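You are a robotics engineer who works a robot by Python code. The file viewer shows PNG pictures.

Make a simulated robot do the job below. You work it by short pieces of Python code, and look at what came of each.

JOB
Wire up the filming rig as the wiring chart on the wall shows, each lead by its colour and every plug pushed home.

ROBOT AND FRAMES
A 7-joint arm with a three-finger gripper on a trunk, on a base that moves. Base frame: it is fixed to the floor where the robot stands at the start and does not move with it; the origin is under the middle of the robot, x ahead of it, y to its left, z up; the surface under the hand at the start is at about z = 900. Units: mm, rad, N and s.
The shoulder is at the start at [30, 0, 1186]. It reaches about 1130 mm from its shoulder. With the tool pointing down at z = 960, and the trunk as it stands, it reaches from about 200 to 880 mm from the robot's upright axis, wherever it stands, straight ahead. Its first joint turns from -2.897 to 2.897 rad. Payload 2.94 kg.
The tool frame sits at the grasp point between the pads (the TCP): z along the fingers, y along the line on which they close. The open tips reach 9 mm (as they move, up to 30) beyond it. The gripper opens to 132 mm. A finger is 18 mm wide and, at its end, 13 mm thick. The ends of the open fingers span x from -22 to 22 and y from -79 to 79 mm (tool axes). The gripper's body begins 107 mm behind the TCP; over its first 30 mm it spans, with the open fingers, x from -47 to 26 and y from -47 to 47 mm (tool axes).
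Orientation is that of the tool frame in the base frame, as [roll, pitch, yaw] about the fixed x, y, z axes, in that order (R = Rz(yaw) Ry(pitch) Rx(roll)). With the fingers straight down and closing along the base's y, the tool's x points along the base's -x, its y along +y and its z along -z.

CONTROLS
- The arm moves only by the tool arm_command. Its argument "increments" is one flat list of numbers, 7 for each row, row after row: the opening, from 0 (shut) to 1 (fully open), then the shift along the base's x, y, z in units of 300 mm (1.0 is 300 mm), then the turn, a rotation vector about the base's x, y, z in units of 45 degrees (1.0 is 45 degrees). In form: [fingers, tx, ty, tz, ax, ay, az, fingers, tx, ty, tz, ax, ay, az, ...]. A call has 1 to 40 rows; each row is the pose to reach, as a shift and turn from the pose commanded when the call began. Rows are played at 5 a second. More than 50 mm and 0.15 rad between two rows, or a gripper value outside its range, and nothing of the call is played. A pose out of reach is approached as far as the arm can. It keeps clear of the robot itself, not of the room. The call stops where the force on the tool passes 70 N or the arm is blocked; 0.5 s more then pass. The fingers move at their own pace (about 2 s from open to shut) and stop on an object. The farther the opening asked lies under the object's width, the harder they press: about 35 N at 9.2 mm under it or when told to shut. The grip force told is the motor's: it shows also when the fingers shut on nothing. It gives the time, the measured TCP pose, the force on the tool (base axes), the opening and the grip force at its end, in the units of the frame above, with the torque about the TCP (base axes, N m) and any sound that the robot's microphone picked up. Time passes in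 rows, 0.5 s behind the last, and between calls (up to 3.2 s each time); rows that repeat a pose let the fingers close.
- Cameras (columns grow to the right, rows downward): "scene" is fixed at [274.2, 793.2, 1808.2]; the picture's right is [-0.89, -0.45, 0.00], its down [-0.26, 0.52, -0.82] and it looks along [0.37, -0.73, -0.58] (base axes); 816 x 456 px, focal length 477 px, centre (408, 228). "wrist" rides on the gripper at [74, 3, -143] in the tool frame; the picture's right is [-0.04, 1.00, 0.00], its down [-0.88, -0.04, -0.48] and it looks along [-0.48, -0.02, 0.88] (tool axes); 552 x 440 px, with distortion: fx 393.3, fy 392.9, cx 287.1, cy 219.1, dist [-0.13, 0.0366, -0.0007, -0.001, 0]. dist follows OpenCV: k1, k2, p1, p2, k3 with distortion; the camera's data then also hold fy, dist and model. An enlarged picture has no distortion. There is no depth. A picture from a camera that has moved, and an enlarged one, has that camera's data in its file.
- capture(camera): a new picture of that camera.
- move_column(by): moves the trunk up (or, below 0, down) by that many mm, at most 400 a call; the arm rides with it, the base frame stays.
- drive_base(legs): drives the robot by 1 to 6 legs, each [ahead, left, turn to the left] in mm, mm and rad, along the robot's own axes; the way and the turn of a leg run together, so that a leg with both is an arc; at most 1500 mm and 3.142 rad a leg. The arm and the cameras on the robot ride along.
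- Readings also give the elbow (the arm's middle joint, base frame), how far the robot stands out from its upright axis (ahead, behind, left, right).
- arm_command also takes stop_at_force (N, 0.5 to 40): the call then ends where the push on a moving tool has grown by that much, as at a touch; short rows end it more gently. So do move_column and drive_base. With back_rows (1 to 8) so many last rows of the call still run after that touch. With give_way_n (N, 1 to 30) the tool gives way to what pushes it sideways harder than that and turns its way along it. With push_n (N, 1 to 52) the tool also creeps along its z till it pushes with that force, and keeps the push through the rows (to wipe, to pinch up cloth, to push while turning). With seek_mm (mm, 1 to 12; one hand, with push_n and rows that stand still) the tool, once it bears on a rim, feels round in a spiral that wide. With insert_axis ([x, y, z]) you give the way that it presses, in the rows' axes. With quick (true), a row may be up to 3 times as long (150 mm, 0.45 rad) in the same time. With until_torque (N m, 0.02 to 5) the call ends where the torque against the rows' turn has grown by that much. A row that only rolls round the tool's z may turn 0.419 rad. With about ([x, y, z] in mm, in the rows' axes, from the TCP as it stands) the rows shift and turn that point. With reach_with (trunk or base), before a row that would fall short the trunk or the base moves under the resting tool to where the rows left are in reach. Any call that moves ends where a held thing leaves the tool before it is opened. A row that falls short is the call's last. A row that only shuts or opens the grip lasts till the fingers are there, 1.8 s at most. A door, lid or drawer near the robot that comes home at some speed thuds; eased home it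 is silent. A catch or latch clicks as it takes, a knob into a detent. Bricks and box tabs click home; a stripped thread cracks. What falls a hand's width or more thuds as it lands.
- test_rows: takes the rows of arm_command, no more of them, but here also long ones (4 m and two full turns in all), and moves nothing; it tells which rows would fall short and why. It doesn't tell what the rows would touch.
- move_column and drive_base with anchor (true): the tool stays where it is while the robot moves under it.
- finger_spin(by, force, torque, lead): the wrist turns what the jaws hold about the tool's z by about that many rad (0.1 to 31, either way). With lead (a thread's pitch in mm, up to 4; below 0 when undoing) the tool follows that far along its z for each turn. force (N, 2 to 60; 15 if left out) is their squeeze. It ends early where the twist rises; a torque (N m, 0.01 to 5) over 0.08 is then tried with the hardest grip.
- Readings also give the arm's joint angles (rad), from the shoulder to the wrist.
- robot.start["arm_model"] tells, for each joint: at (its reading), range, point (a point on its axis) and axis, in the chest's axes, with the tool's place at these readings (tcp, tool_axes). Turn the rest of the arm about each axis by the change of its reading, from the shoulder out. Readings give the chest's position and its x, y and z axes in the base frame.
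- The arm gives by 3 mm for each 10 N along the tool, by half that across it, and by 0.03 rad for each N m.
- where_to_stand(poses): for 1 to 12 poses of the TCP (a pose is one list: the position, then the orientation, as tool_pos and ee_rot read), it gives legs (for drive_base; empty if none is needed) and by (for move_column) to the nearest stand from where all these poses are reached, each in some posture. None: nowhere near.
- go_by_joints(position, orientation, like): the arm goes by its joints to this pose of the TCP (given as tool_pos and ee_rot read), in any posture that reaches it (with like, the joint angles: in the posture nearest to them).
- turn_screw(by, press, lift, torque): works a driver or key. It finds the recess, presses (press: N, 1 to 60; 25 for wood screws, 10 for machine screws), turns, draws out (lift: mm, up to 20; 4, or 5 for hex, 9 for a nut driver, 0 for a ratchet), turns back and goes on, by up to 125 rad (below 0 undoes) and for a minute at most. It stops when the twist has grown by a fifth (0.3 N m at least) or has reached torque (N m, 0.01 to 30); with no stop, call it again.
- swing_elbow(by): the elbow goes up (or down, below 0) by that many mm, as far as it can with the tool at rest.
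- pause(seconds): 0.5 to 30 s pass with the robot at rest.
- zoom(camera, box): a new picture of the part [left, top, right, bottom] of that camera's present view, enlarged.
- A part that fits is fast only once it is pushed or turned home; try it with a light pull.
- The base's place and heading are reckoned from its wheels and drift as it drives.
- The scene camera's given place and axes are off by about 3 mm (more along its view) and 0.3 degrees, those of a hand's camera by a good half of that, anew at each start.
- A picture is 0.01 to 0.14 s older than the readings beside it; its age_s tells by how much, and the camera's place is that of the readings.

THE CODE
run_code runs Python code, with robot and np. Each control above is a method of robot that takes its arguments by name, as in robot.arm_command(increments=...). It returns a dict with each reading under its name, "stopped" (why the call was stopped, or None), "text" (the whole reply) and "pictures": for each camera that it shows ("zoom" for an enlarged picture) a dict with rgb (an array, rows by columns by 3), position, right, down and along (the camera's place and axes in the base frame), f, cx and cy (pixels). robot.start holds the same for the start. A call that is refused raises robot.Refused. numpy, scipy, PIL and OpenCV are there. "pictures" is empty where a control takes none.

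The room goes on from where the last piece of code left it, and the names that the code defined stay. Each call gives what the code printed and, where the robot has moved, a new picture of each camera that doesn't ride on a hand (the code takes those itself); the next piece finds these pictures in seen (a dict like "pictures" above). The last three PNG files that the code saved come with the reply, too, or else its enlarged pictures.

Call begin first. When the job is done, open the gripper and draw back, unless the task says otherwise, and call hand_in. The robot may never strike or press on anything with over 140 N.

Request:
begin()

```text
The code runs in /workdir/runs/start0.
clock: 0.0
tool_pos: [387.2, -314.7, 1241.8]
ee_rot: [3.141, 0.0, -3.141]
wrist_force: [0.2, -0.6, 0.6]
ft_torque: [-0.02, 0.02, -0.01]
opening: 132.0
finger_force: 0.1
joint angles: [0.723, -0.045, 0.234, 1.752, 0.002, 1.199, -0.723]
elbow: [83.3, -47.2, 1622.1]
trunk travel left (down, up): [-250.0, 290.0]
robot x, y, heading: [-1.7, 4.1, -0.001]
stands out: [449.0, 270.0, 270.0, 402.0]
chest position: [3.6, -1.7, 1184.3]
chest axes: [[1.0, 0.0, -0.0026], [0.0, 1.0, 0.0009], [0.0026, -0.0009, 1.0]]
at 0 s; pictures: scene
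```

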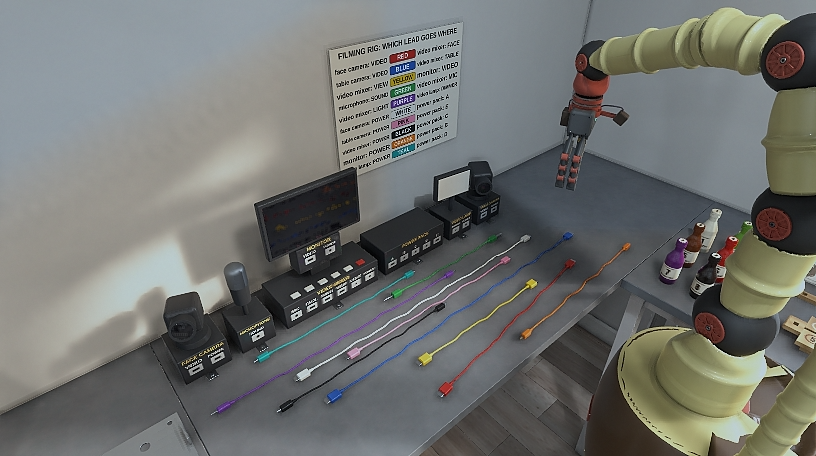

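```python
import numpy as np
from PIL import Image
print({k:v for k,v in robot.start.items() if k not in('pictures','text')})
def save(p,name):
    Image.fromarray(np.asarray(p['rgb']).astype(np.uint8)).save(name)
r=robot.zoom(camera='scene',box=[320,15,480,180]); save(r['pictures']['zoom'],'a.png')
print(r['text'])
print({k:(v if k!='rgb' else v.shape) for k,v in r['pictures']['zoom'].items()})
r=robot.zoom(camera='scene',box=[150,250,390,400]); save(r['pictures']['zoom'],'b.png')
r=robot.zoom(camera='scene',box=[340,150,520,290]); save(r['pictures']['zoom'],'c.png')
```

```text
{'stopped': None, 'clock': 0.0, 'tool_pos': [387.2, -314.7, 1241.8], 'ee_rot': [3.141, 0.0, -3.141], 'wrist_force': [0.2, -0.6, 0.6], 'ft_torque': [-0.02, 0.02, -0.01], 'opening': 132.0, 'finger_force': 0.1, 'joint angles': [0.723, -0.045, 0.234, 1.752, 0.002, 1.199, -0.723], 'elbow': [83.3, -47.2, 1622.1], 'trunk travel left (down, up)': [-250.0, 290.0], 'robot x, y, heading': [-1.7, 4.1, -0.001], 'stands out': [449.0, 270.0, 270.0, 402.0], 'chest position': [3.6, -1.7, 1184.3], 'chest axes': [[1.0, 0.0, -0.0026], [0.0, 1.0, 0.0009], [0.0026, -0.0009, 1.0]], 'arm_model': {'at': [0.72292, -0.04573, 0.23387, 1.75249, 0.00105, 1.19974, -0.72326], 'range': [[-2.86234, 2.86234], [-1.46608, 2.05949], [-0.45379, 1.65806], [0.03491, 2.56563], [-2.86234, 2.86234], [-2.00713, 2.00713], [-3.00197, 3.00197]], 'point': [[27.4, 0.9, -176.9], [26.9, 1.1, 1.1], [18.6, 8.1, 224.5], [80.1, -46.4, 436.6], [183.7, -137.8, 427.9], [380.3, -311.1, 327.1], [380.6, -311.1, 257.1]], 'axis': [[0.0026, -0.0009, -1.0], [0.6615, 0.7499, 0.001], [0.6615, 0.7499, 0.001], [0.6615, 0.7499, 0.001], [0.7001, -0.6171, -0.3591], [0.6618, 0.7497, 0.002], [0.0042, -0.001, -1.0]], 'slides': [False, False, False, False, False, False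, False], 'tcp': [381.4, -311.3, 59.1], 'tool_axes': [[-1.0, 0.0, -0.0042], [0.0, 1.0, -0.001], [0.0042, -0.001, -1.0]]}}
2.76 times; it has an f, cx and cy of its own
{'position': array([ 274.2,  793.2, 1808.2]), 'right': array([-0.8918, -0.4524,  0.    ]), 'down': array([-0.2616,  0.5157, -0.8158]), 'along': array([ 0.3691, -0.7276, -0.5783]), 'f': 1318.4, 'cx': 430.1, 'cy': 588.7, 'age_s': 0.114, 'rgb': (456, 816, 3)}
at 0 s; pictures: a.png, b.png, c.png
```

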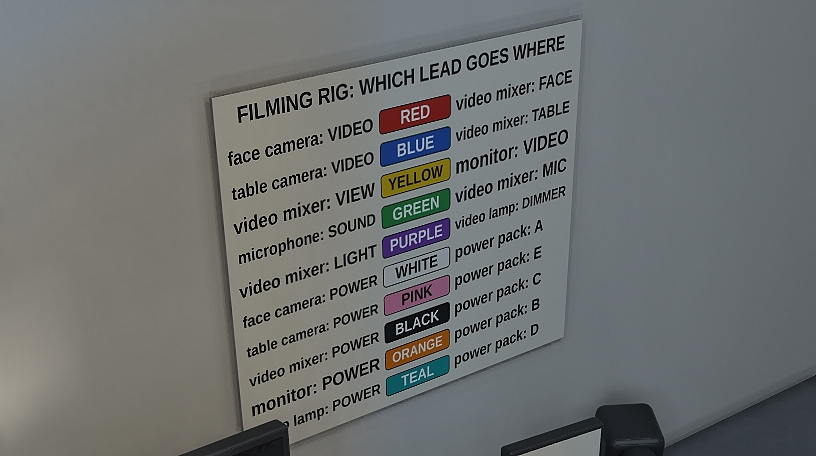

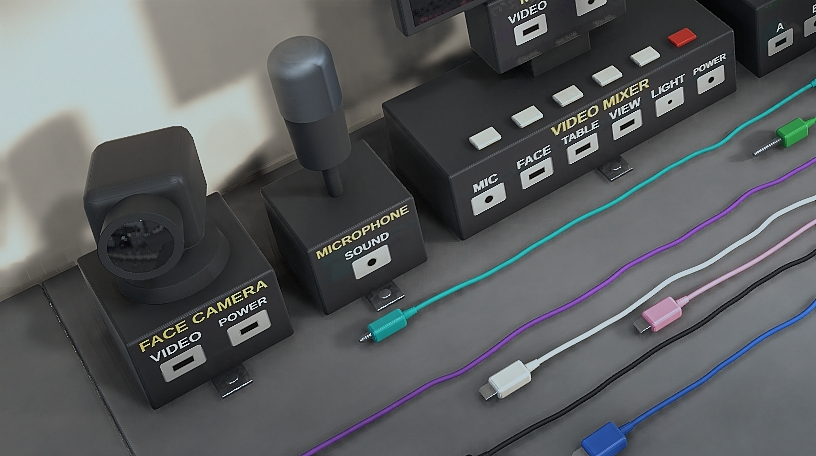

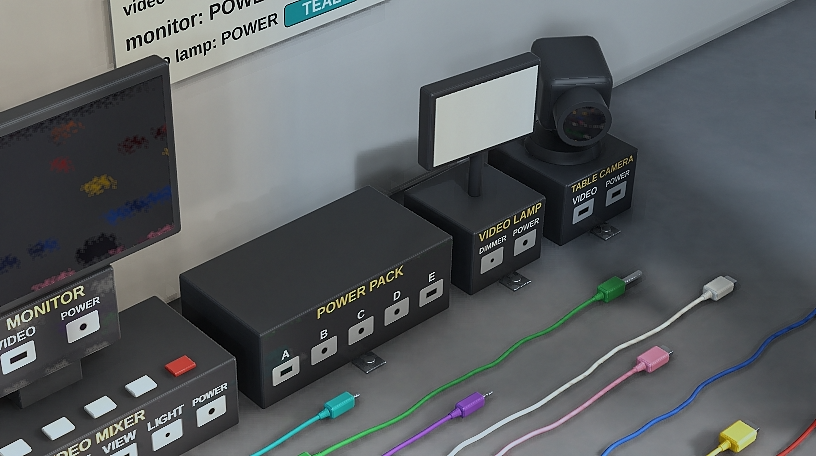

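```python
S=robot.start['pictures']['scene']
def ray(p,u,v):
    d=np.array(p['along'])+np.array(p['right'])*(u-p['cx'])/p['f']+np.array(p['down'])*(v-p['cy'])/p['f']
    return np.array(p['position']),d/np.linalg.norm(d)
def onz(p,u,v,z=900):
    o,d=ray(p,u,v); return o+d*(z-o[2])/d[2]
for n,(u,v) in dict(facecamL=(187,383),facecamR=(231,361),micL=(244,352),mixL=(286,327),mixR=(378,279),ppL=(386,274),ppR=(443,244),lampR=(471,229),tcR=(499,214),
  teal1=(262,357),teal2=(411,273),green1=(394,295),green2=(496,237),pur1=(222,408),pur2=(449,274),wh1=(303,375),wh2=(524,238),pink1=(353,353),pink2=(505,260),bl1=(286,406),bl2=(440,306),blue1=(334,396),blue2=(567,236),y1=(425,358),y2=(531,284),r1=(446,388),r2=(571,263),o1=(526,334),o2=(626,246),edge1=(420,452),edge2=(620,280),corner=(560,146),bott=(672,280)).items():
    print(n,onz(S,u,v).round())
r=robot.zoom(camera='scene',box=[200,320,400,430]); save(r['pictures']['zoom'],'a.png')
r=robot.zoom(camera='scene',box=[380,270,580,410]); save(r['pictures']['zoom'],'b.png')
r=robot.zoom(camera='scene',box=[470,210,650,310]); save(r['pictures']['zoom'],'c.png')
```

```text
facecamL [1025.  416.  900.]
facecamR [981. 324. 900.]
micL [973. 290. 900.]
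mixL [934. 180. 900.]
mixR [816. -86. 900.]
ppL [ 806. -115.  900.]
ppR [ 716. -322.  900.]
lampR [ 667. -438.  900.]
tcR [ 613. -565.  900.]
teal1 [924. 282. 900.]
teal2 [ 744. -152.  900.]
green1 [744. -48. 900.]
green2 [ 580. -433.  900.]
pur1 [908. 428. 900.]
pur2 [ 644. -198.  900.]
wh1 [805. 280. 900.]
wh2 [ 498. -468.  900.]
pink1 [737. 174. 900.]
pink2 [ 518. -333.  900.]
bl1 [788. 362. 900.]
bl2 [614. -66. 900.]
blue1 [710. 294. 900.]
blue2 [ 378. -541.  900.]
y1 [576. 109. 900.]
y2 [ 420. -263.  900.]
r1 [498. 164. 900.]
r2 [ 338. -408.  900.]
o1 [382. -74. 900.]
o2 [ 202. -571.  900.]
edge1 [486. 324. 900.]
edge2 [ 198. -394.  900.]
corner [  543. -1198.   900.]
bott [  66. -461.  900.]
at 0 s; pictures: a.png, b.png, c.png
```

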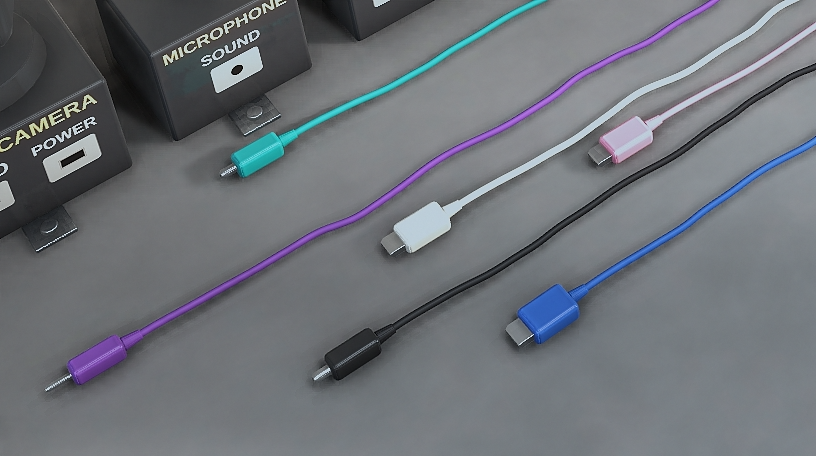

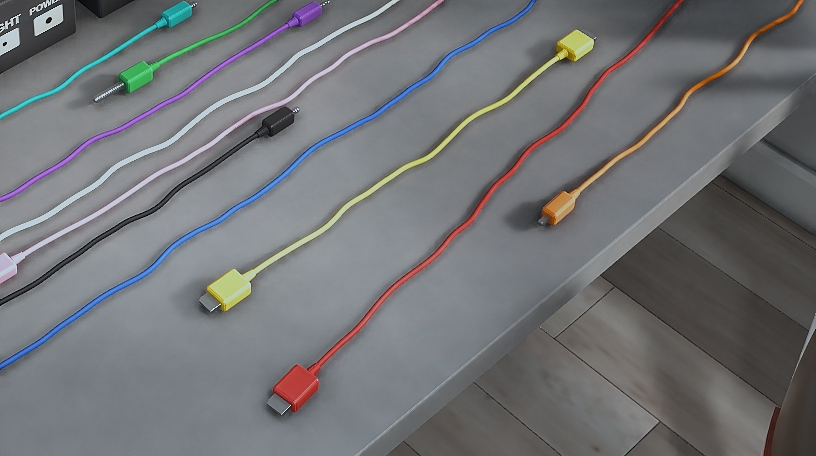

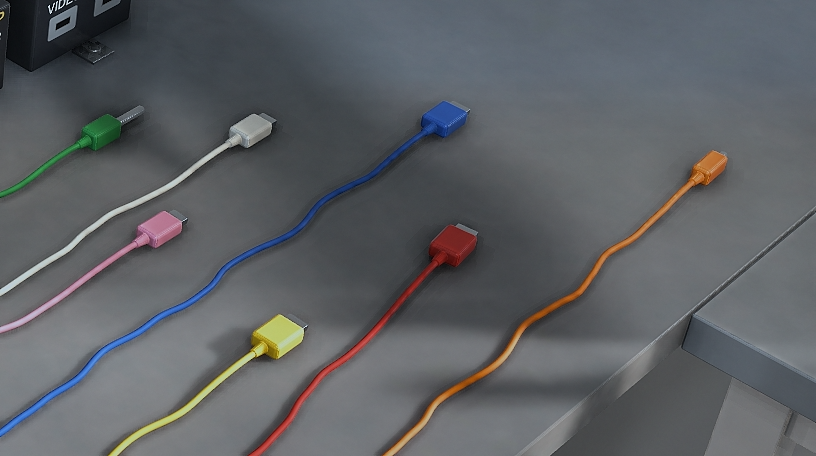

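```python
r=robot.capture(camera='wrist'); p=r['pictures']['wrist']; save(p,'w.png'); print(r['text']); print({k:(v if k!='rgb' else v.shape) for k,v in p.items()})
```

```text
taken
{'position': array([ 313.1, -309.9, 1384.9]), 'right': array([ 0.0423,  0.9991, -0.    ]), 'down': array([ 0.8801, -0.0373,  0.4733]), 'along': array([ 0.4729, -0.02  , -0.8808]), 'f': 393.3, 'cx': 287.1, 'cy': 219.1, 'fy': 392.9, 'dist': array([-0.13  ,  0.0366, -0.0007, -0.001 ,  0.    ]), 'model': 'radial', 'age_s': 0.045, 'rgb': (440, 552, 3)}
at 0 s; pictures: w.png
```

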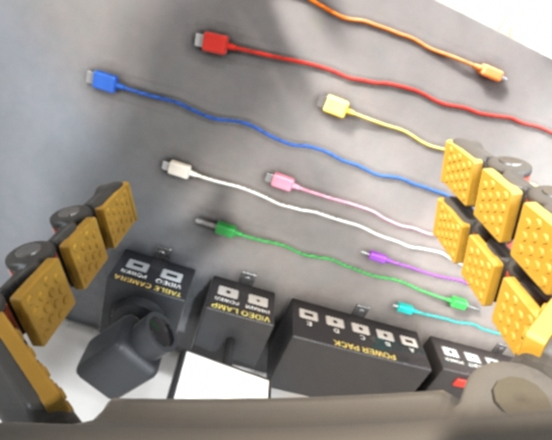

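```python
import cv2
from scipy.spatial.transform import Rotation as Rot
ANG=np.radians(-22.8)
def setframe(a):
    global ANG,N,T,RT
    ANG=a; N=np.array([np.cos(a),np.sin(a),0]); T=np.array([-np.sin(a),np.cos(a),0]); RT=np.c_[N,T,[0,0,1]]
setframe(ANG)
def tb(p): return RT.T@np.asarray(p,float)   # base -> table (n,t,z)
def bt(q): return RT@np.asarray(q,float)
R0=np.diag([-1.,1,-1])
def Rtool(yaw=0,tilt=0,roll=0):
    # yaw (deg) rel. to table normal, tilt (deg) fingers forward
    return (Rot.from_euler('z',ANG+np.radians(yaw))*Rot.from_euler('x',np.radians(roll))*Rot.from_euler('y',-np.radians(tilt))).as_matrix()@R0
st={'r':robot.start,'g':1.0}
def upd(r):
    if 'tool_pos' in r: st['r']=r
    return r
def cur():
    r=st['r']; return np.array(r['tool_pos'],float),Rot.from_euler('xyz',r['ee_rot']).as_matrix()
def info(r=None):
    r=r or st['r']; p,R=cur()
    print('tcp(ntz)',tb(p).round(1),'F',tb(r['wrist_force']).round(1),'Tq',tb(r['ft_torque']).round(2),'open',r['opening'],'gf',r['finger_force'],'stop',r['stopped'],'t',r['clock'], r.get('sound',''))
def rows_to(p0,R0_,wps,step=40,astep=0.12,g=None):
    rows=[];pa,Ra=p0,R0_
    for (pb,Rb) in wps:
        rv=Rot.from_matrix(Rb@Ra.T).as_rotvec()
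        k=max(1,int(np.ceil(max(np.linalg.norm(pb-pa)/step,np.linalg.norm(rv)/astep))))
        for i in range(1,k+1):
            p=pa+(pb-pa)*i/k; R=Rot.from_rotvec(rv*i/k).as_matrix()@Ra
            rows.append([st['g'] if g is None else g,*((p-p0)/300),*(Rot.from_matrix(R@R0_.T).as_rotvec()/(np.pi/4))])
        pa,Ra=pb,Rb
    return rows
def flat(rows): return [float(x) for r in rows for x in r]
for n,(u,v) in dict(facecamL=(187,383),facecamR=(231,361),micL=(244,352),mixL=(286,327),mixR=(378,279),ppL=(386,274),ppR=(443,244),lampR=(471,229),tcR=(499,214),
  teal1=(262,357),teal2=(411,273),green1=(394,295),green2=(496,237),pur1=(222,408),pur2=(449,274),wh1=(303,375),wh2=(524,238),pink1=(353,353),pink2=(505,260),bl1=(286,406),bl2=(440,306),blue1=(334,396),blue2=(567,236),y1=(425,358),y2=(531,284),r1=(446,388),r2=(571,263),o1=(526,334),o2=(626,246),edge1=(420,452),edge2=(620,280),corner=(560,146),bott=(672,280)).items():
    print(n,tb(onz(S,u,v,905)).round())
r=robot.zoom(camera='scene',box=[510,60,660,200]); save(r['pictures']['zoom'],'a.png')
r=robot.zoom(camera='scene',box=[240,160,400,330]); save(r['pictures']['zoom'],'b.png')
r=robot.zoom(camera='scene',box=[450,200,816,456]); save(r['pictures']['zoom'],'c.png')
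```

```text
facecamL [779. 781. 905.]
facecamR [774. 680. 905.]
micL [780. 645. 905.]
mixL [786. 529. 905.]
mixR [781. 241. 905.]
ppL [783. 210. 905.]
ppR [780. -14. 905.]
lampR [ 780. -140.  905.]
tcR [ 779. -277.  905.]
teal1 [738. 619. 905.]
teal2 [740. 152. 905.]
green1 [700. 247. 905.]
green2 [ 698. -169.  905.]
pur1 [667. 747. 905.]
pur2 [666.  71. 905.]
wh1 [630. 571. 905.]
wh2 [ 637. -232.  905.]
pink1 [608. 448. 905.]
pink2 [ 603. -101.  905.]
bl1 [583. 640. 905.]
bl2 [588. 180. 905.]
blue1 [537. 548. 905.]
blue2 [ 554. -346.  905.]
y1 [486. 326. 905.]
y2 [486. -74. 905.]
r1 [394. 347. 905.]
r2 [ 467. -239.  905.]
o1 [378.  84. 905.]
o2 [ 405. -441.  905.]
edge1 [320. 489. 905.]
edge2 [ 333. -280.  905.]
corner [ 960. -884.  905.]
bott [ 238. -393.  905.]
at 0 s; pictures: a.png, b.png, c.png
```

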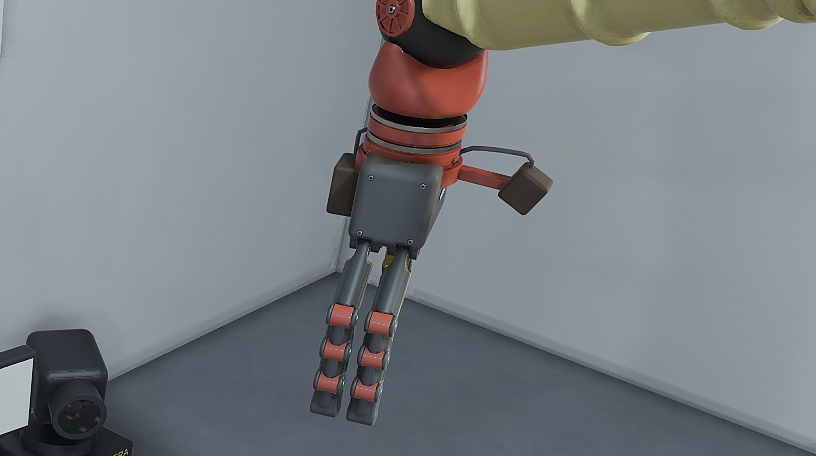

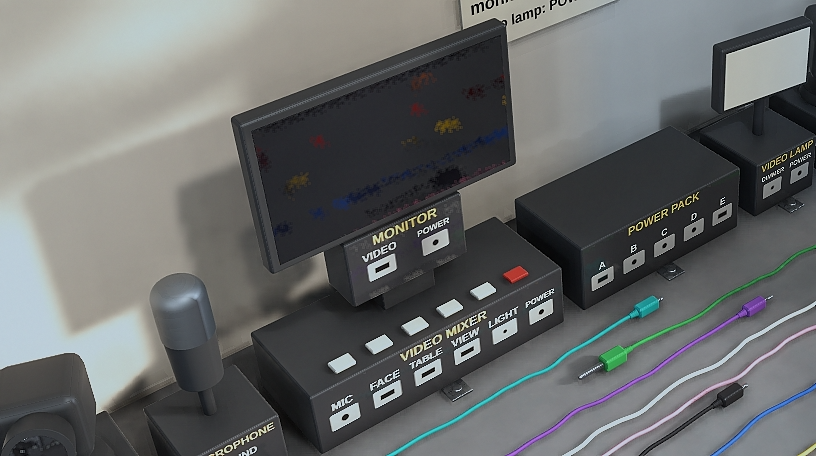

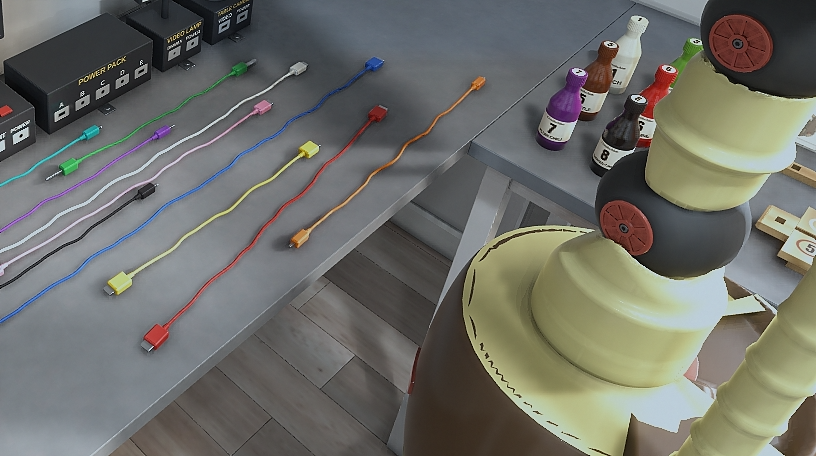

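```python
def cmd(rows,**kw):
    r=robot.arm_command(increments=flat(rows),**kw); upd(r); st['g']=rows[-1][0]; return r
def move(wps,g=None,step=40,astep=0.12,hold=0,quiet=False,**kw):
    # wps: list of (ntz, R)
    if isinstance(wps,tuple): wps=[wps]
    p0,R0_=cur()
    W=[(bt(q),R0_ if R is None else R) for q,R in wps]
    rows=rows_to(p0,R0_,W,step,astep,g)
    rows+= [rows[-1]]*hold
    assert len(rows)<=40,len(rows)
    r=cmd(rows,**kw)
    p,R=cur(); e=tb(W[-1][0]-p)
    if not quiet or r['stopped']: info(); print('   err',e.round(1),np.degrees(tb(Rot.from_matrix(W[-1][1]@R.T).as_rotvec())).round(2))
    if 'short' in r['text']: print(r['text'])
    return r
def test(wps):
    if isinstance(wps,tuple): wps=[wps]
    p0,R0_=cur()
    W=[(bt(q),R0_ if R is None else R) for q,R in wps]
    rows=rows_to(p0,R0_,W,45,0.14)
    return robot.test_rows(increments=flat(rows))['text']
def wcap(name=None,rot=True):
    p=robot.capture(camera='wrist')['pictures']['wrist']
    if name: save(p,name)
    return p
def wz(box,name=None,cam='wrist'):
    p=robot.zoom(camera=cam,box=[float(b) for b in box])['pictures']['zoom']
    if name: save(p,name)
    return p
print(test(([640,-100,1080],Rtool(0,0))))
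r=move(([640,-100,1080],Rtool(0,0)))
print(r['text'])
p1=wcap('w.png')
z1=wz([0,0,552,440],'z.png'); print({k:(v if k!='rgb' else v.shape) for k,v in z1.items()})
```

```text
every row is in reach
tcp(ntz) [ 639.4  -98.2 1079.1] F [-0.8 -0.5 -0.2] Tq [ 0.    0.   -0.03] open 132.0 gf 0.1 stop None t 2.5 
   err [ 0.6 -1.8  0.9] [-0.09 -0.06  0.04]
clock: 2.5
tool_pos: [551.4, -338.3, 1079.1]
ee_rot: [3.14, -0.001, 2.743]
wrist_force: [-0.9, -0.2, -0.2]
ft_torque: [0.0, 0.0, -0.03]
opening: 132.0
finger_force: 0.1
joint angles: [0.578, 0.358, 0.311, 1.485, 0.003, 0.983, -0.182]
elbow: [239.8, -138.8, 1547.2]
joints allow a turn about the tool's z of: [3.142, -2.793]
trunk travel left (down, up): [-250.0, 290.0]
robot x, y, heading: [-1.7, 4.1, -0.001]
stands out: [617.0, 270.0, 270.0, 422.0]
chest position: [5.4, -1.3, 1185.0]
chest axes: [[1.0, 0.0, -0.0043], [0.0, 1.0, 0.0015], [0.0043, -0.0015, 1.0]]
{'position': array([ 485.1, -307. , 1224.2]), 'right': array([0.4267, 0.9044, 0.0036]), 'down': array([ 0.7953, -0.3772,  0.4745]), 'along': array([ 0.4305, -0.1996, -0.8802]), 'f': 356.6, 'cx': 287.0, 'cy': 219.9, 'age_s': 0.03, 'rgb': (443, 552, 3)}
at 2 s; pictures: scene, w.png, z.png
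```

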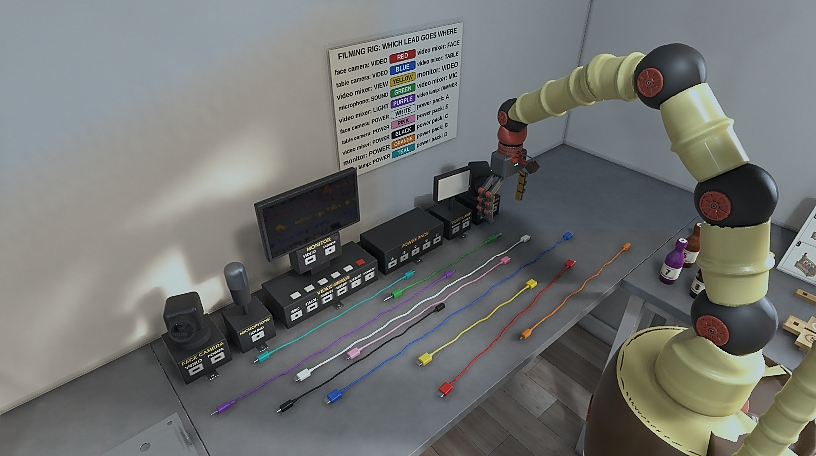

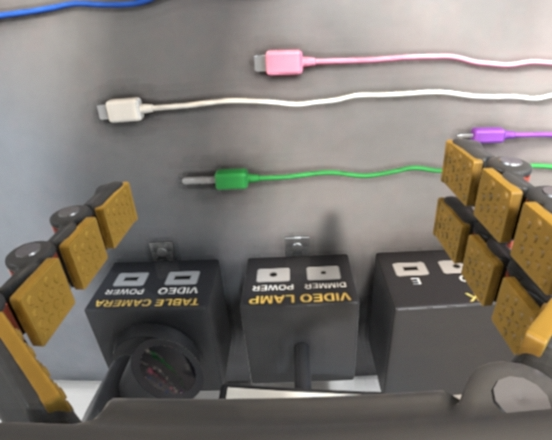

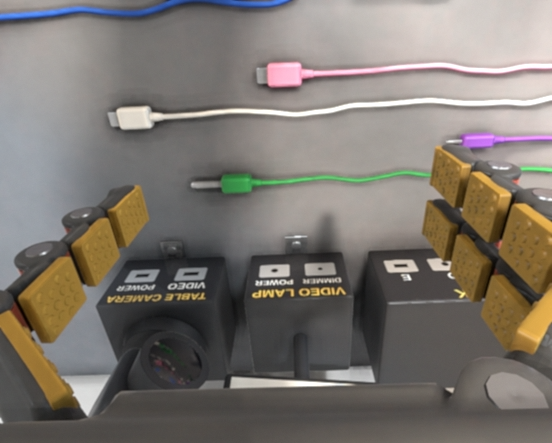

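```python
def proj(p,X):
    d=np.asarray(X,float)-np.array(p['position']); z=d@np.array(p['along'])
    x=d@np.array(p['right'])/z; y=d@np.array(p['down'])/z
    if 'dist' in p:
        k1,k2,p1,p2,k3=p['dist']; r2=x*x+y*y; s=1+k1*r2+k2*r2*r2
        x,y=x*s+2*p1*x*y+p2*(r2+2*x*x),y*s+p1*(r2+2*y*y)+2*p2*x*y
        return np.stack([p['cx']+p['f']*x,p['cy']+p['fy']*y],-1)
    return np.stack([p['cx']+p['f']*x,p['cy']+p['f']*y],-1)
def grip(mm,n=1):
    r=cmd([[mm/132,0,0,0,0,0,0]]*n); info(); return r
def szoom(q,half=60,name=None):
    X=bt(q); u,v=proj(S,X); d=(X-S['position'])@S['along']; h=half*S['f']/d
    return wz([max(0,u-h*1.79),max(0,v-h),min(816,u+h*1.79),min(456,v+h)],name,'scene')
grip(24,3)
p2=wcap('w.png')
z2=wz([200,90,384,237],'z.png')
szoom(tb(cur()[0])+[0,0,30],110,'s.png')
print({k:(v if k!='rgb' else v.shape) for k,v in z2.items()})
```

```text
tcp(ntz) [ 638.2  -97.9 1081.5] F [-1.1  0.7  1.2] Tq [0.02 0.01 0.  ] open 24.2 gf 0.1 stop None t 5.5 
{'position': array([ 483.9, -305.4, 1225. ]), 'right': array([ 0.4274,  0.9041, -0.0011]), 'down': array([ 0.7963, -0.3758,  0.474 ]), 'along': array([ 0.4281, -0.2035, -0.8806]), 'f': 1155.6, 'cx': 260.7, 'cy': 388.8, 'age_s': 0.027, 'rgb': (443, 552, 3)}
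at 6 s; pictures: scene, w.png, z.png, s.png
```

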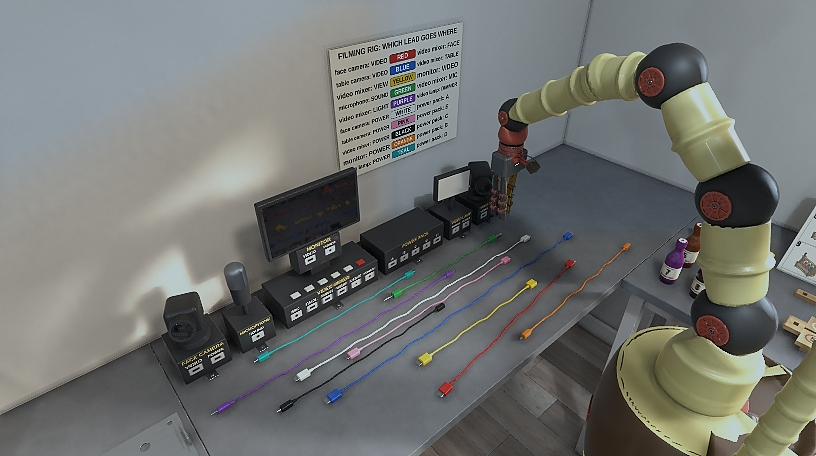

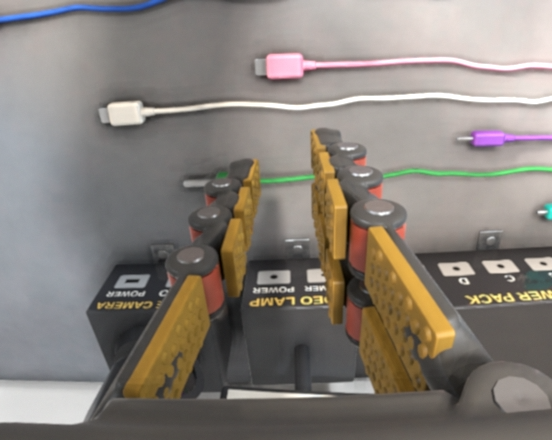

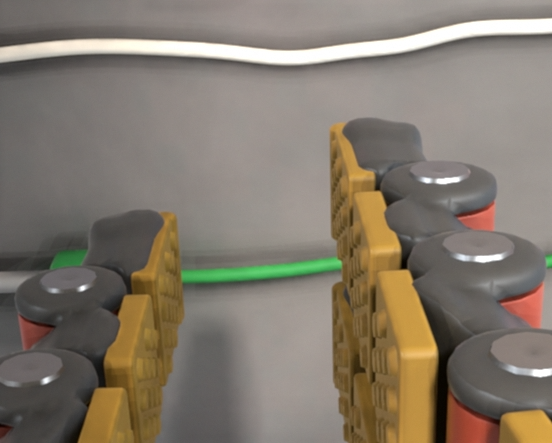

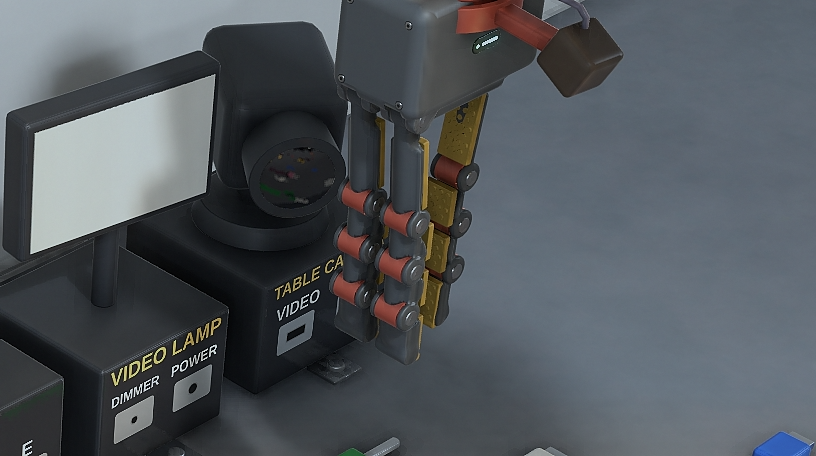

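```python
def totool(p):
    P,R=cur(); q=dict(p); q['position']=R.T@(np.array(p['position'])-P)
    for k in('right','down','along'): q[k]=R.T@np.array(p[k])
    return q
def onplane(p,u,v,nrm,d):
    o,dd=ray(p,u,v); return o+dd*(d-o@nrm)/(dd@nrm)
zt=totool(z2); print(zt['position'],zt['along'],zt['right'])
print(onplane(zt,333,124,np.array([1,0,0]),22),onplane(zt,177,213,np.array([1,0,0]),9))
print(onplane(zt,358,168,np.array([1,0,0]),22),onplane(zt,150,272,np.array([1,0,0]),9))
grip(70,2)
move(([680,-130,990],Rtool(0,0)))
W0=wcap('w.png')
def look(q,half=30,name=None,W=None):
    W=W or wcap(); X=bt(q); u,v=proj(W,X); d=(X-W['position'])@W['along']; h=half*W['f']/d
    hw=h*552/440
    return wz([max(0,u-hw),max(0,v-h),min(552,u+hw),min(440,v+h)],name)
a=look([700,-170,906],30,'a.png',W0)
b=look([780,-100,930],35,'b.png',W0)
```

```text
[  74.21462676    3.78077344 -143.28026706] [-0.47616287 -0.0208713   0.87918799] [-4.29975868e-02  9.99109526e-01  3.78886057e-04]
[22.         13.23171757 42.6401401 ] [  9.         -13.03477371  39.56189034]
[22.         15.56873575 19.11956346] [  9.         -15.40973646  14.50667062]
tcp(ntz) [ 638.5  -97.7 1081.1] F [-0.5  0.2  0.2] Tq [-0.02  0.01  0.  ] open 70.0 gf 0.0 stop None t 6.9 
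tcp(ntz) [ 681.4 -131.7  991.4] F [-0.2  0.4 -0.1] Tq [-0.01 -0.03 -0.01] open 70.7 gf 0.1 stop None t 8.0 
   err [-1.4  1.7 -1.4] [ 0.09 -0.06  0.04]
at 8 s; pictures: scene, w.png, a.png, b.png
```

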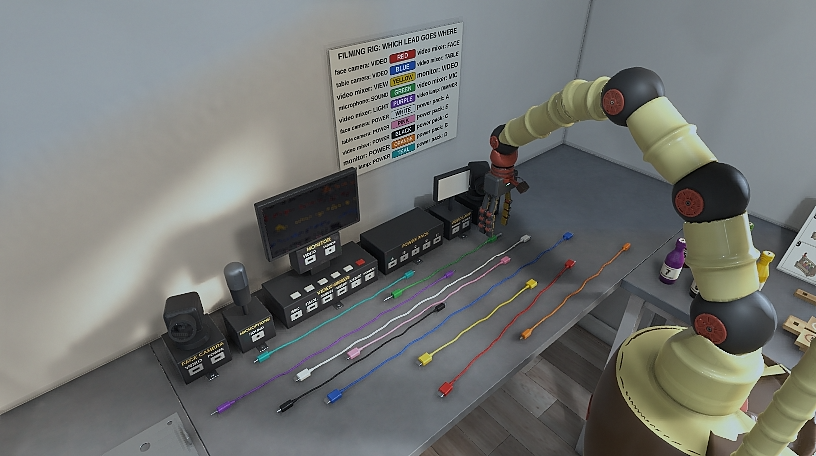

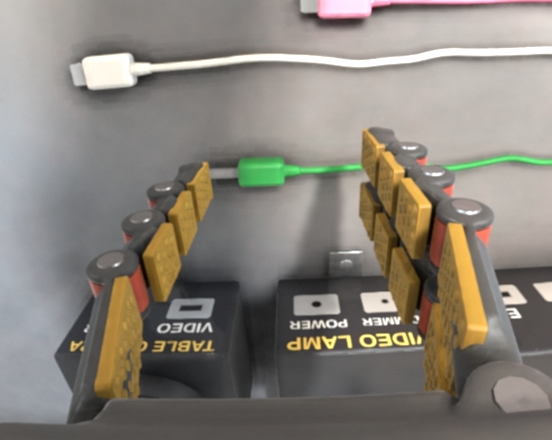

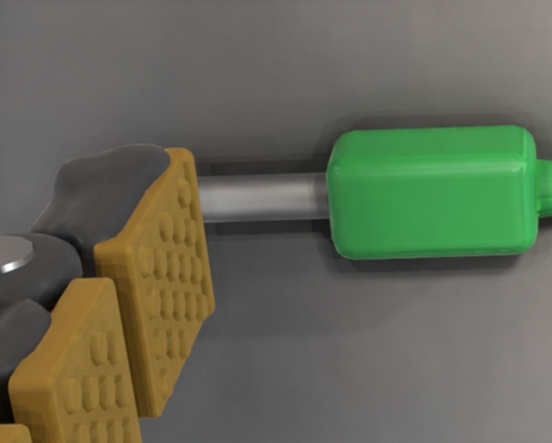

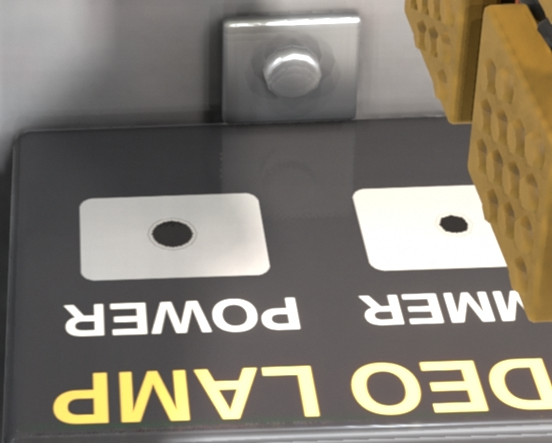

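```python
from scipy import ndimage as ndi
from PIL import ImageDraw
def findsock(p,guess,show=None):
    g=np.asarray(p['rgb']).astype(float).mean(2)
    gs=ndi.gaussian_filter(g,1.0)
    best=None
    for th in (170,150,130,115,100):
        m=gs>th
        lab,n=ndi.label(m)
        for i in range(1,n+1):
            mi=lab==i
            if mi.sum()<1500: continue
            fl=ndi.binary_fill_holes(mi); h=fl&~mi
            if h.sum()<30: continue
            hl,hn=ndi.label(h); sz=ndi.sum(h,hl,range(1,hn+1)); hh=hl==(np.argmax(sz)+1)
            ys,xs=np.nonzero(fl)
            if xs.min()==0 or ys.min()==0 or xs.max()==g.shape[1]-1 or ys.max()==g.shape[0]-1: continue
            hull=cv2.contourArea(cv2.convexHull(np.c_[xs,ys].astype(np.int32)))
            if fl.sum()/hull<0.96: continue
            # refine the hole at half level
            lo=np.percentile(gs[hh],10); hi=np.median(gs[mi])
            reg=ndi.binary_dilation(hh,iterations=4)&fl
            w=np.clip((0.55*hi+0.45*lo-gs)/(0.2*(hi-lo)),0,1)*reg
            c=np.array(ndi.center_of_mass(w))[::-1]; cp=np.array([xs.mean(),ys.mean()])
            if np.linalg.norm(c-cp)>0.12*np.sqrt(fl.sum()): continue
            d=np.linalg.norm(c-guess)
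            if best is None or d<best[0]-5: best=(d,c,cp,w.sum(),fl.sum())
    return best
def sockview(q,W,half=24):
    X=bt(q); u,v=proj(W,X)
    if not(25<u<527 and 20<v<385): return None,None
    z=look(q,half,None,W); b=findsock(z,proj(z,X))
    return z,b
SOCK={}
for k,(u,v) in dict(tcP=(135,279),tcV=(183,277),lpP=(273,274),lpD=(323,273),ppE=(410,269)).items():
    # undistort
    K=np.array([[p1['f'],0,p1['cx']],[0,p1['fy'],p1['cy']],[0,0,1]])
    x,y=cv2.undistortPoints(np.array([[[u,v]]],float),K,np.array(p1['dist']))[0,0]
    SOCK[k]=tb(onplane(p1,p1['cx']+x*p1['f'],p1['cy']+y*p1['f'],N,780)); print(k,SOCK[k].round(1))
def sheet(ims,name,cols=3,sc=0.6,rot=False):
    ims=[Image.fromarray(np.asarray(i['rgb'] if isinstance(i,dict) else i).astype(np.uint8)) for i in ims]
    if rot: ims=[i.rotate(180) for i in ims]
    ims=[i.resize((int(i.width*sc),int(i.height*sc)),Image.LANCZOS) for i in ims]
    w=max(i.width for i in ims);h=max(i.height for i in ims); rows=(len(ims)+cols-1)//cols
    o=Image.new('RGB',(w*min(cols,len(ims)),h*rows))
    for j,i in enumerate(ims): o.paste(i,((j%cols)*w,(j//cols)*h))
    o.save(name)
OBS=[]
def observe(keys,name='o.png'):
    r=upd(robot.pause(seconds=0.6)); W=wcap(); P,R=cur(); ims=[W]
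    for k in keys:
        z,b=sockview(SOCK[k],W)
        if z is None: continue
        im=np.array(z['rgb']).copy()
        if b is not None and b[0]<130:
            o,d=ray(z,*b[1]); OBS.append(dict(k=k,o=o,d=d,P=P,R=R,cam=(np.array(W['position']),np.c_[W['right'],W['down'],W['along']]),base=st['r']['robot x, y, heading']))
            cv2.drawMarker(im,tuple(int(round(x)) for x in b[1]),(255,0,0),cv2.MARKER_CROSS,30,1)
            print(k,tb(o+d*(SOCK[k][0]-o@N)/(d@N)).round(1),end='; ')
        ims.append(im)
    print()
    if name: sheet(ims,name)
grip(132,3)
observe(['tcP','tcV','lpP','lpD','ppE'])
```

```text
tcP [ 780.  -245.4  933.7]
tcV [ 780.  -199.6  932.4]
lpP [ 780.  -116.1  932.2]
lpD [780.  -70.4 933.6]
ppE [780.    9.9 933.4]
tcp(ntz) [ 680.8 -129.5  991.1] F [-0.2  0.5 -0.4] Tq [-0.01 -0.   -0.01] open 131.6 gf 0.1 stop None t 9.7 
tcP [ 780.  -249.6  933. ]; tcV [ 780.  -200.2  933. ]; lpP [ 780.  -116.2  932.6]; lpD [780.  -70.8 932.5];
at 10 s; pictures: scene, o.png
```

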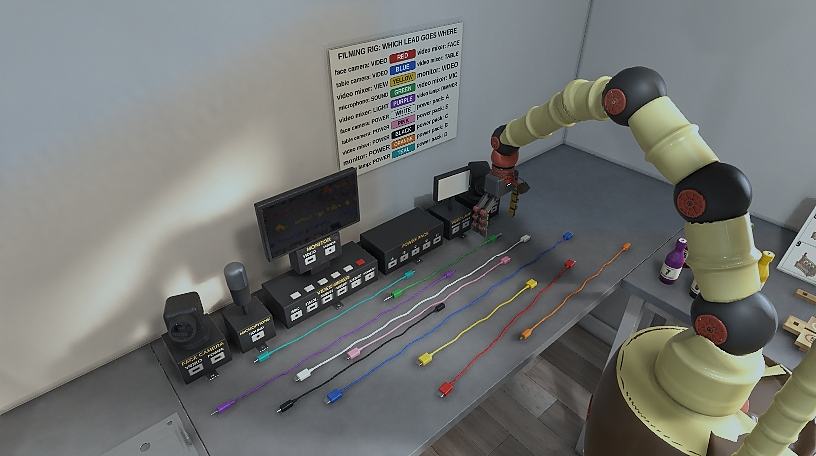

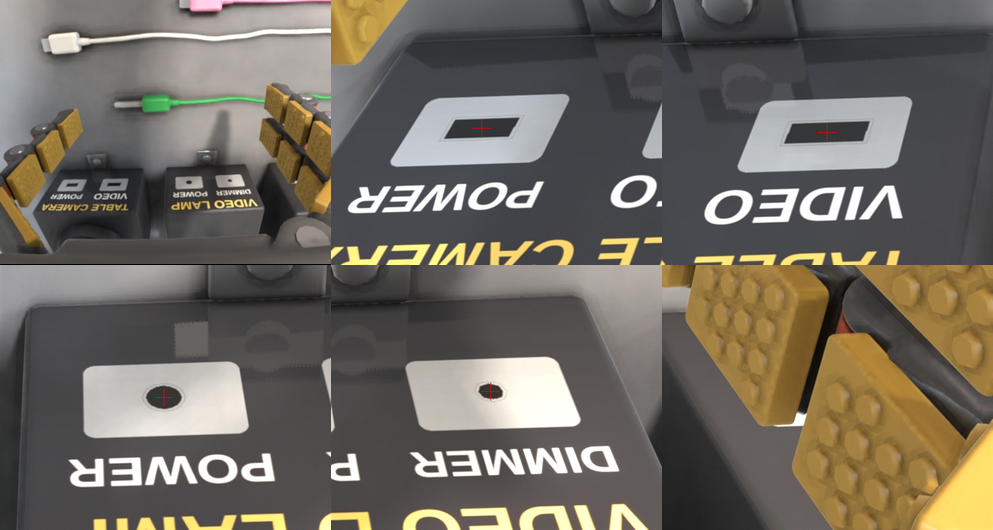

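```python
SOCK['tcP'][1]=-249.6
keys=['tcP','tcV','lpP','lpD','ppE']
poses=[([690,-90,1000],Rtool(-45,0)),([690,-200,1000],Rtool(45,0)),([700,-150,985],Rtool(0,25)),([690,-60,985],Rtool(0,42)),([690,-200,985],Rtool(0,42))]
for i,w in enumerate(poses):
    t_=test(w)
    if 'every row' not in t_: print(t_); continue
    move(w,hold=2); observe(keys,f'o{i}.png'); info()
```

```text
tcp(ntz) [688.2 -91.5 999.4] F [-0.2  0.3  0.6] Tq [-0.02 -0.02 -0.01] open 131.6 gf 0.0 stop None t 12.2 
   err [1.8 1.5 0.6] [ 0.19 -0.02  0.19]
tcP [ 780.  -244.9  937.4]; tcV [ 780.  -195.9  937.3]; lpP [ 780.  -112.6  936.7]; ppE [780.   12.7 936.1]; 
tcp(ntz) [688.4 -91.6 999.2] F [-0.  -0.2  0.5] Tq [0.01 0.   0.01] open 131.6 gf 0.0 stop None t 12.8 
tcp(ntz) [ 692.  -199.1  999.5] F [-0.4  0.3  0.5] Tq [-0.04  0.    0.  ] open 131.6 gf 0.1 stop None t 16.3 
   err [-2.  -0.9  0.5] [ 0.02 -0.06 -0.06]
tcV [ 780.  -204.5  936.5]; lpP [ 780.  -121.1  936.1]; lpD [780.  -75.9 935.9]; 
tcp(ntz) [ 692.4 -199.4  999.4] F [-1.2 -0.3  0. ] Tq [ 0.    0.02 -0.02] open 131.6 gf 0.1 stop None t 16.9 
tcp(ntz) [ 698.3 -151.2  985.1] F [ 0.2  0.1 -0.1] Tq [ 0.01 -0.02  0.03] open 131.6 gf 0.0 stop None t 19.1 
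   err [ 1.7  1.2 -0.1] [-0.19 -0.02  0.07]
tcP [ 780.  -248.1  934. ]; tcV [ 780.  -199.2  934. ]; lpP [ 780.  -116.2  933.8]; lpD [780.  -71.2 933.7]; 
tcp(ntz) [ 698.2 -151.   985.3] F [-0.4  0.1 -0.5] Tq [0.01 0.01 0.  ] open 131.6 gf 0.0 stop None t 19.7 
tcp(ntz) [690.4 -60.9 985.8] F [ 0.1 -0.9  0.3] Tq [ 0.03 -0.02  0.  ] open 131.6 gf 0.1 stop None t 21.1 
   err [-0.4  0.9 -0.8] [ 0.15 -0.4  -0.05]
tcP [ 780.  -247.2  930.8]; lpP [ 780.  -114.9  930.9]; lpD [780.  -69.8 930.9]; ppE [780.    9.9 931. ]; 
tcp(ntz) [690.3 -60.4 985.5] F [ 0.6 -0.1 -0.8] Tq [ 0.04 -0.01  0.03] open 131.6 gf 0.3 stop None t 21.7 
tcp(ntz) [ 689.2 -198.2  983.1] F [-0.9  0.5 -0.3] Tq [-0.01 -0.03  0.01] open 131.6 gf 0.1 stop None t 23.3 
   err [ 0.8 -1.8  1.9] [ 0.07  0.17 -0.24]
tcP [ 780.  -250.9  930.7]; tcV [ 780.  -201.8  930.7]; lpP [ 780.  -118.2  930.7]; 
tcp(ntz) [ 688.4 -197.8  983.3] F [-0.7 -0.6  0.5] Tq [-0.    0.01 -0.01] open 131.6 gf 0.1 stop None t 23.9
at 24 s; pictures: scene, o2.png, o3.png, o4.png
```

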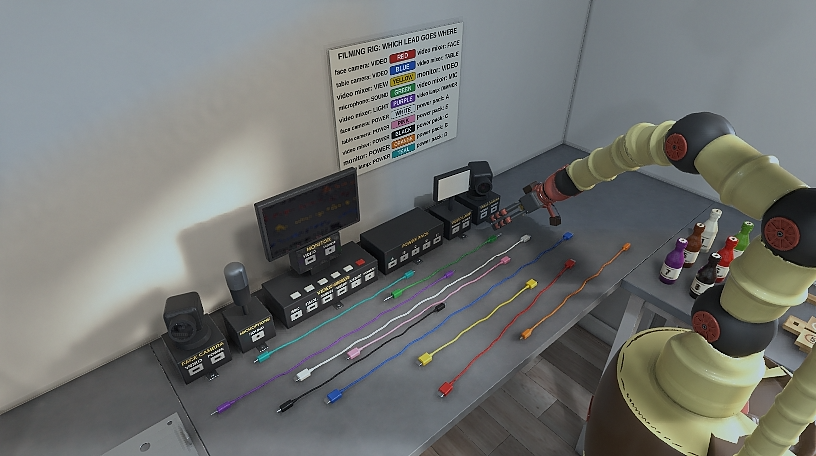

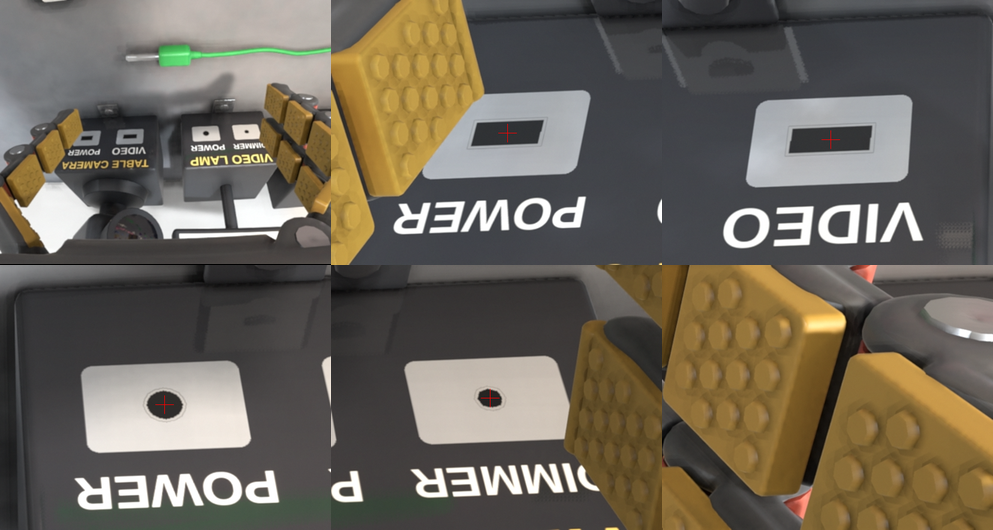

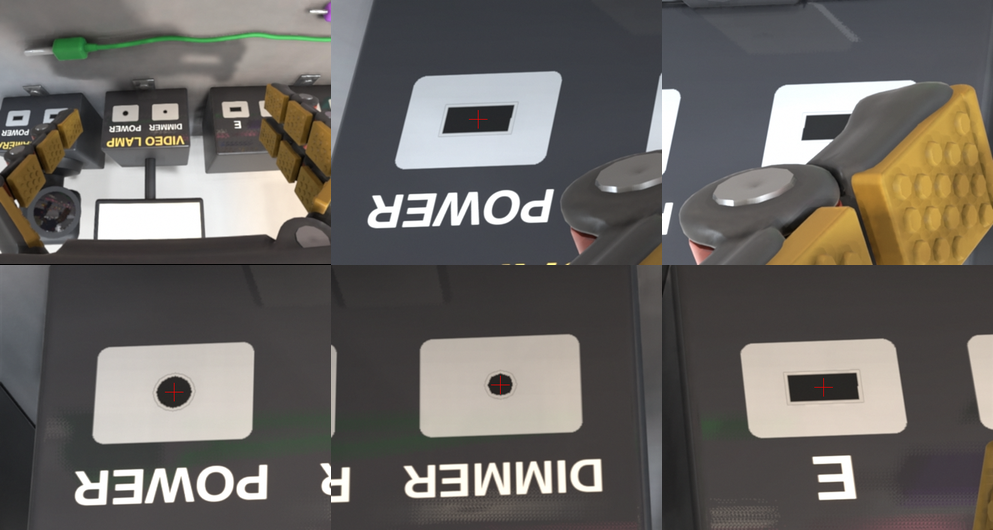

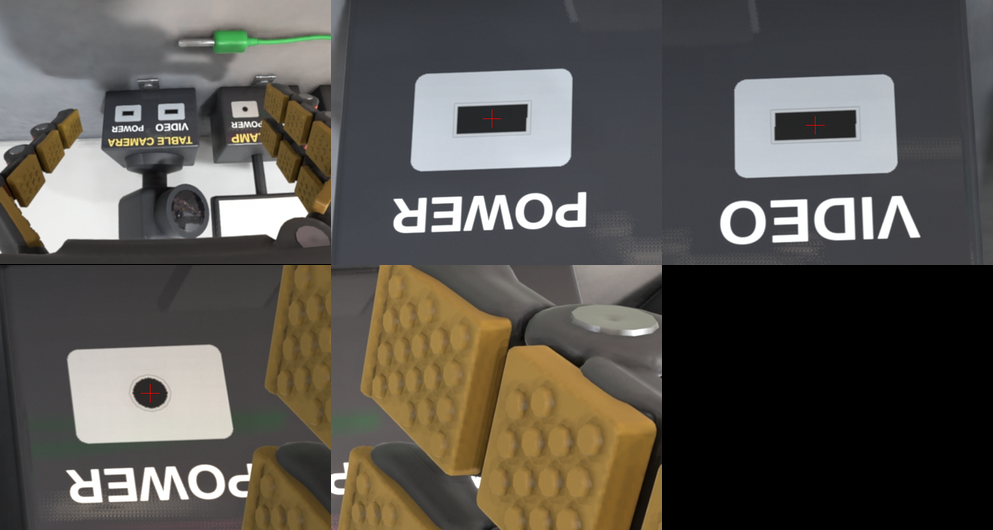

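```python
from scipy.optimize import least_squares
def solve(OBS,prior=True,fixcal=None):
    ks=sorted({o['k'] for o in OBS})
    def res(x,full=False):
        dp,dr=x[:3],x[3:6]; out=[]
        if fixcal is not None: dp,dr=fixcal[:3],fixcal[3:6]
        for o in OBS:
            X=bt(x[6+3*ks.index(o['k']):][:3]); R=o['R']
            oo=o['o']+R@dp; d=R@Rot.from_rotvec(dr).apply(R.T@o['d'])
            e=np.cross(X-oo,d); out.append(e)
        out=np.array(out)
        if full: return out
        return np.r_[out.ravel()/0.3,x[:3]/2.0,x[3:6]/0.004]
    x0=np.r_[np.zeros(6),np.concatenate([SOCK[k] for k in ks])]
    s=least_squares(res,x0,x_scale=np.r_[1,1,1,.005,.005,.005,np.ones(3*len(ks))]); x=s.x
    cov=np.linalg.inv(s.jac.T@s.jac)
    print('cal',x[:3].round(2),np.degrees(x[3:6]).round(3),'sd',np.sqrt(np.diag(cov))[:3].round(2),np.degrees(np.sqrt(np.diag(cov))[3:6]).round(2))
    e=res(x,True); print('res',np.linalg.norm(e,axis=1).round(2))
    out={k:x[6+3*i:9+3*i] for i,k in enumerate(ks)}
    for k in ks: print(k,out[k].round(2))
    return x[:6],out
c,o_=solve(OBS)
_=solve(OBS,fixcal=np.zeros(6))
for o in OBS[::4]:
    print((o['R'].T@(o['o']-o['P'])).round(2), (o['R'].T@o['cam'][1][:,2]).round(4))
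```

```text
cal [-3.26  0.23 -2.41] [ 0.149  0.305 -0.127] sd [0.6  0.71 0.53] [0.13 0.13 0.09]
res [0.72 0.87 0.87 0.73 0.94 0.76 0.47 0.79 0.24 0.26 0.27 1.59 1.42 1.34
 1.08 0.31 0.28 0.46 0.79 0.87 1.04 0.92]
lpD [784.57 -70.04 932.07]
lpP [ 785.55 -116.12  931.45]
ppE [786.25  12.24 930.55]
tcP [ 786.07 -251.88  931.72]
tcV [ 785.94 -201.56  931.8 ]
cal [0. 0. 0.] [0. 0. 0.] sd [2. 2. 2.] [0.23 0.23 0.23]
res [1.33 1.3  1.31 1.09 1.12 0.54 0.4  1.51 0.75 0.33 0.59 1.49 1.68 1.43
 1.24 0.84 0.25 0.31 1.51 0.5  0.3  0.51]
lpD [784.36 -69.8  929.14]
lpP [ 785.46 -115.95  928.32]
ppE [785.68  13.07 928.24]
tcP [ 785.11 -251.87  928.91]
tcV [ 785.56 -201.99  928.54]
[  74.73    3.11 -142.31] [-0.4762 -0.024   0.879 ]
[  74.49    2.07 -146.26] [-0.4753 -0.02    0.8796]
[  76.05    4.31 -144.2 ] [-0.476  -0.0186  0.8792]
[  72.78    2.87 -142.89] [-0.4757 -0.0193  0.8794]
[  74.9     2.52 -143.51] [-0.4739 -0.0188  0.8803]
[  74.05    1.68 -143.04] [-0.4766 -0.0225  0.8788]
at 24 s; pictures: none, as the robot has not moved
```

```python
SOCK.update(o_)
def step(d,hold=2,g=None,**kw):
    d=bt(d); k=max(1,int(np.ceil(np.linalg.norm(d)/40)))
    rows=[[st['g'] if g is None else g,*(d*i/k/300),0,0,0] for i in range(1,k+1)]
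    return cmd(rows+[rows[-1]]*hold,**kw)
W=wcap(); Wc=W
log=[]; C=np.zeros(3)
u,v=proj(W,bt(SOCK['tcV'])); box=[u-55,v-44,u+55,v+44]
z0=wz(box); 
for d in [(0,0,0),(0,2,0),(0,2,0),(0,-1,0),(0,-1,0),(0,-0.5,0),(0,-0.5,0),(0,0,2),(0,0,1),(0,0,-1),(0,0,-0.5),(0,0,-0.5),(0,0,0),(0,0,0)]:
    step(d); C=C+d; z=wz(box); b=findsock(z,np.array([276,221]))
    X=tb(onplane(z0,*b[1],N,785.5))
    print('cmd',C,'read',tb(cur()[0]).round(1),'cam',tb(z['position']).round(1),'img',(-(X-SOCK['tcV']))[1:].round(2), 'est',tb(onplane(z,*b[1],N,785.5))[1:].round(2))
```

```text
cmd [0. 0. 0.] read [ 688.4 -197.8  983.2] cam [ 537.6 -196.6 1039.6] img [0.33 3.5 ] est [-201.84  928.31]
cmd [0. 2. 0.] read [ 687.9 -196.9  982.4] cam [ 538.4 -193.9 1040.3] img [2.73 3.32] est [-201.73  929.11]
cmd [0. 4. 0.] read [ 688.7 -194.4  983.3] cam [ 538.6 -191.5 1041. ] img [4.46 3.64] est [-200.63  929.92]
cmd [0. 3. 0.] read [ 689.9 -195.6  983.1] cam [ 539.3 -192.8 1039.3] img [3.62 3.74] est [-200.92  928.27]
cmd [0. 2. 0.] read [ 689.4 -196.8  984.4] cam [ 538.1 -194.6 1041.4] img [2.29 3.89] est [-201.83  929.38]
cmd [0.  1.5 0. ] read [ 689.9 -197.1  982.2] cam [ 539.4 -193.7 1040.1] img [1.51 3.97] est [-199.68  929.01]
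cmd [0. 1. 0.] read [ 689.4 -197.6  984.5] cam [ 540.  -193.9 1040.5] img [1.48 4.6 ] est [-199.77  929.01]
cmd [0. 1. 2.] read [ 690.3 -197.9  985.8] cam [ 539.  -195.3 1043.7] img [1.7  6.96] est [-201.73  929.43]
cmd [0. 1. 3.] read [ 690.2 -197.9  985.9] cam [ 539.  -195.2 1043.8] img [1.7  7.01] est [-201.69  929.57]
cmd [0. 1. 2.] read [ 690.3 -197.9  985.9] cam [ 539.  -195.2 1043.8] img [1.69 7.04] est [-201.68  929.53]
cmd [0.  1.  1.5] read [ 690.1 -197.8  986. ] cam [ 540.6 -193.9 1042.5] img [1.87 6.45] est [-200.3   929.72]
cmd [0. 1. 1.] read [ 689.3 -198.   985.6] cam [ 538.2 -193.9 1042.4] img [1.82 6.04] est [-200.5   928.65]
cmd [0. 1. 1.] read [ 689.4 -197.9  985.5] cam [ 538.3 -193.9 1042.3] img [1.82 6.  ] est [-200.43  928.57]
cmd [0. 1. 1.] read [ 689.4 -198.   985.5] cam [ 538.3 -193.9 1042.3] img [1.82 6.01] est [-200.52  928.58]
at 34 s; pictures: scene, 106_zoom.png, 108_zoom.png, 110_zoom.png
```

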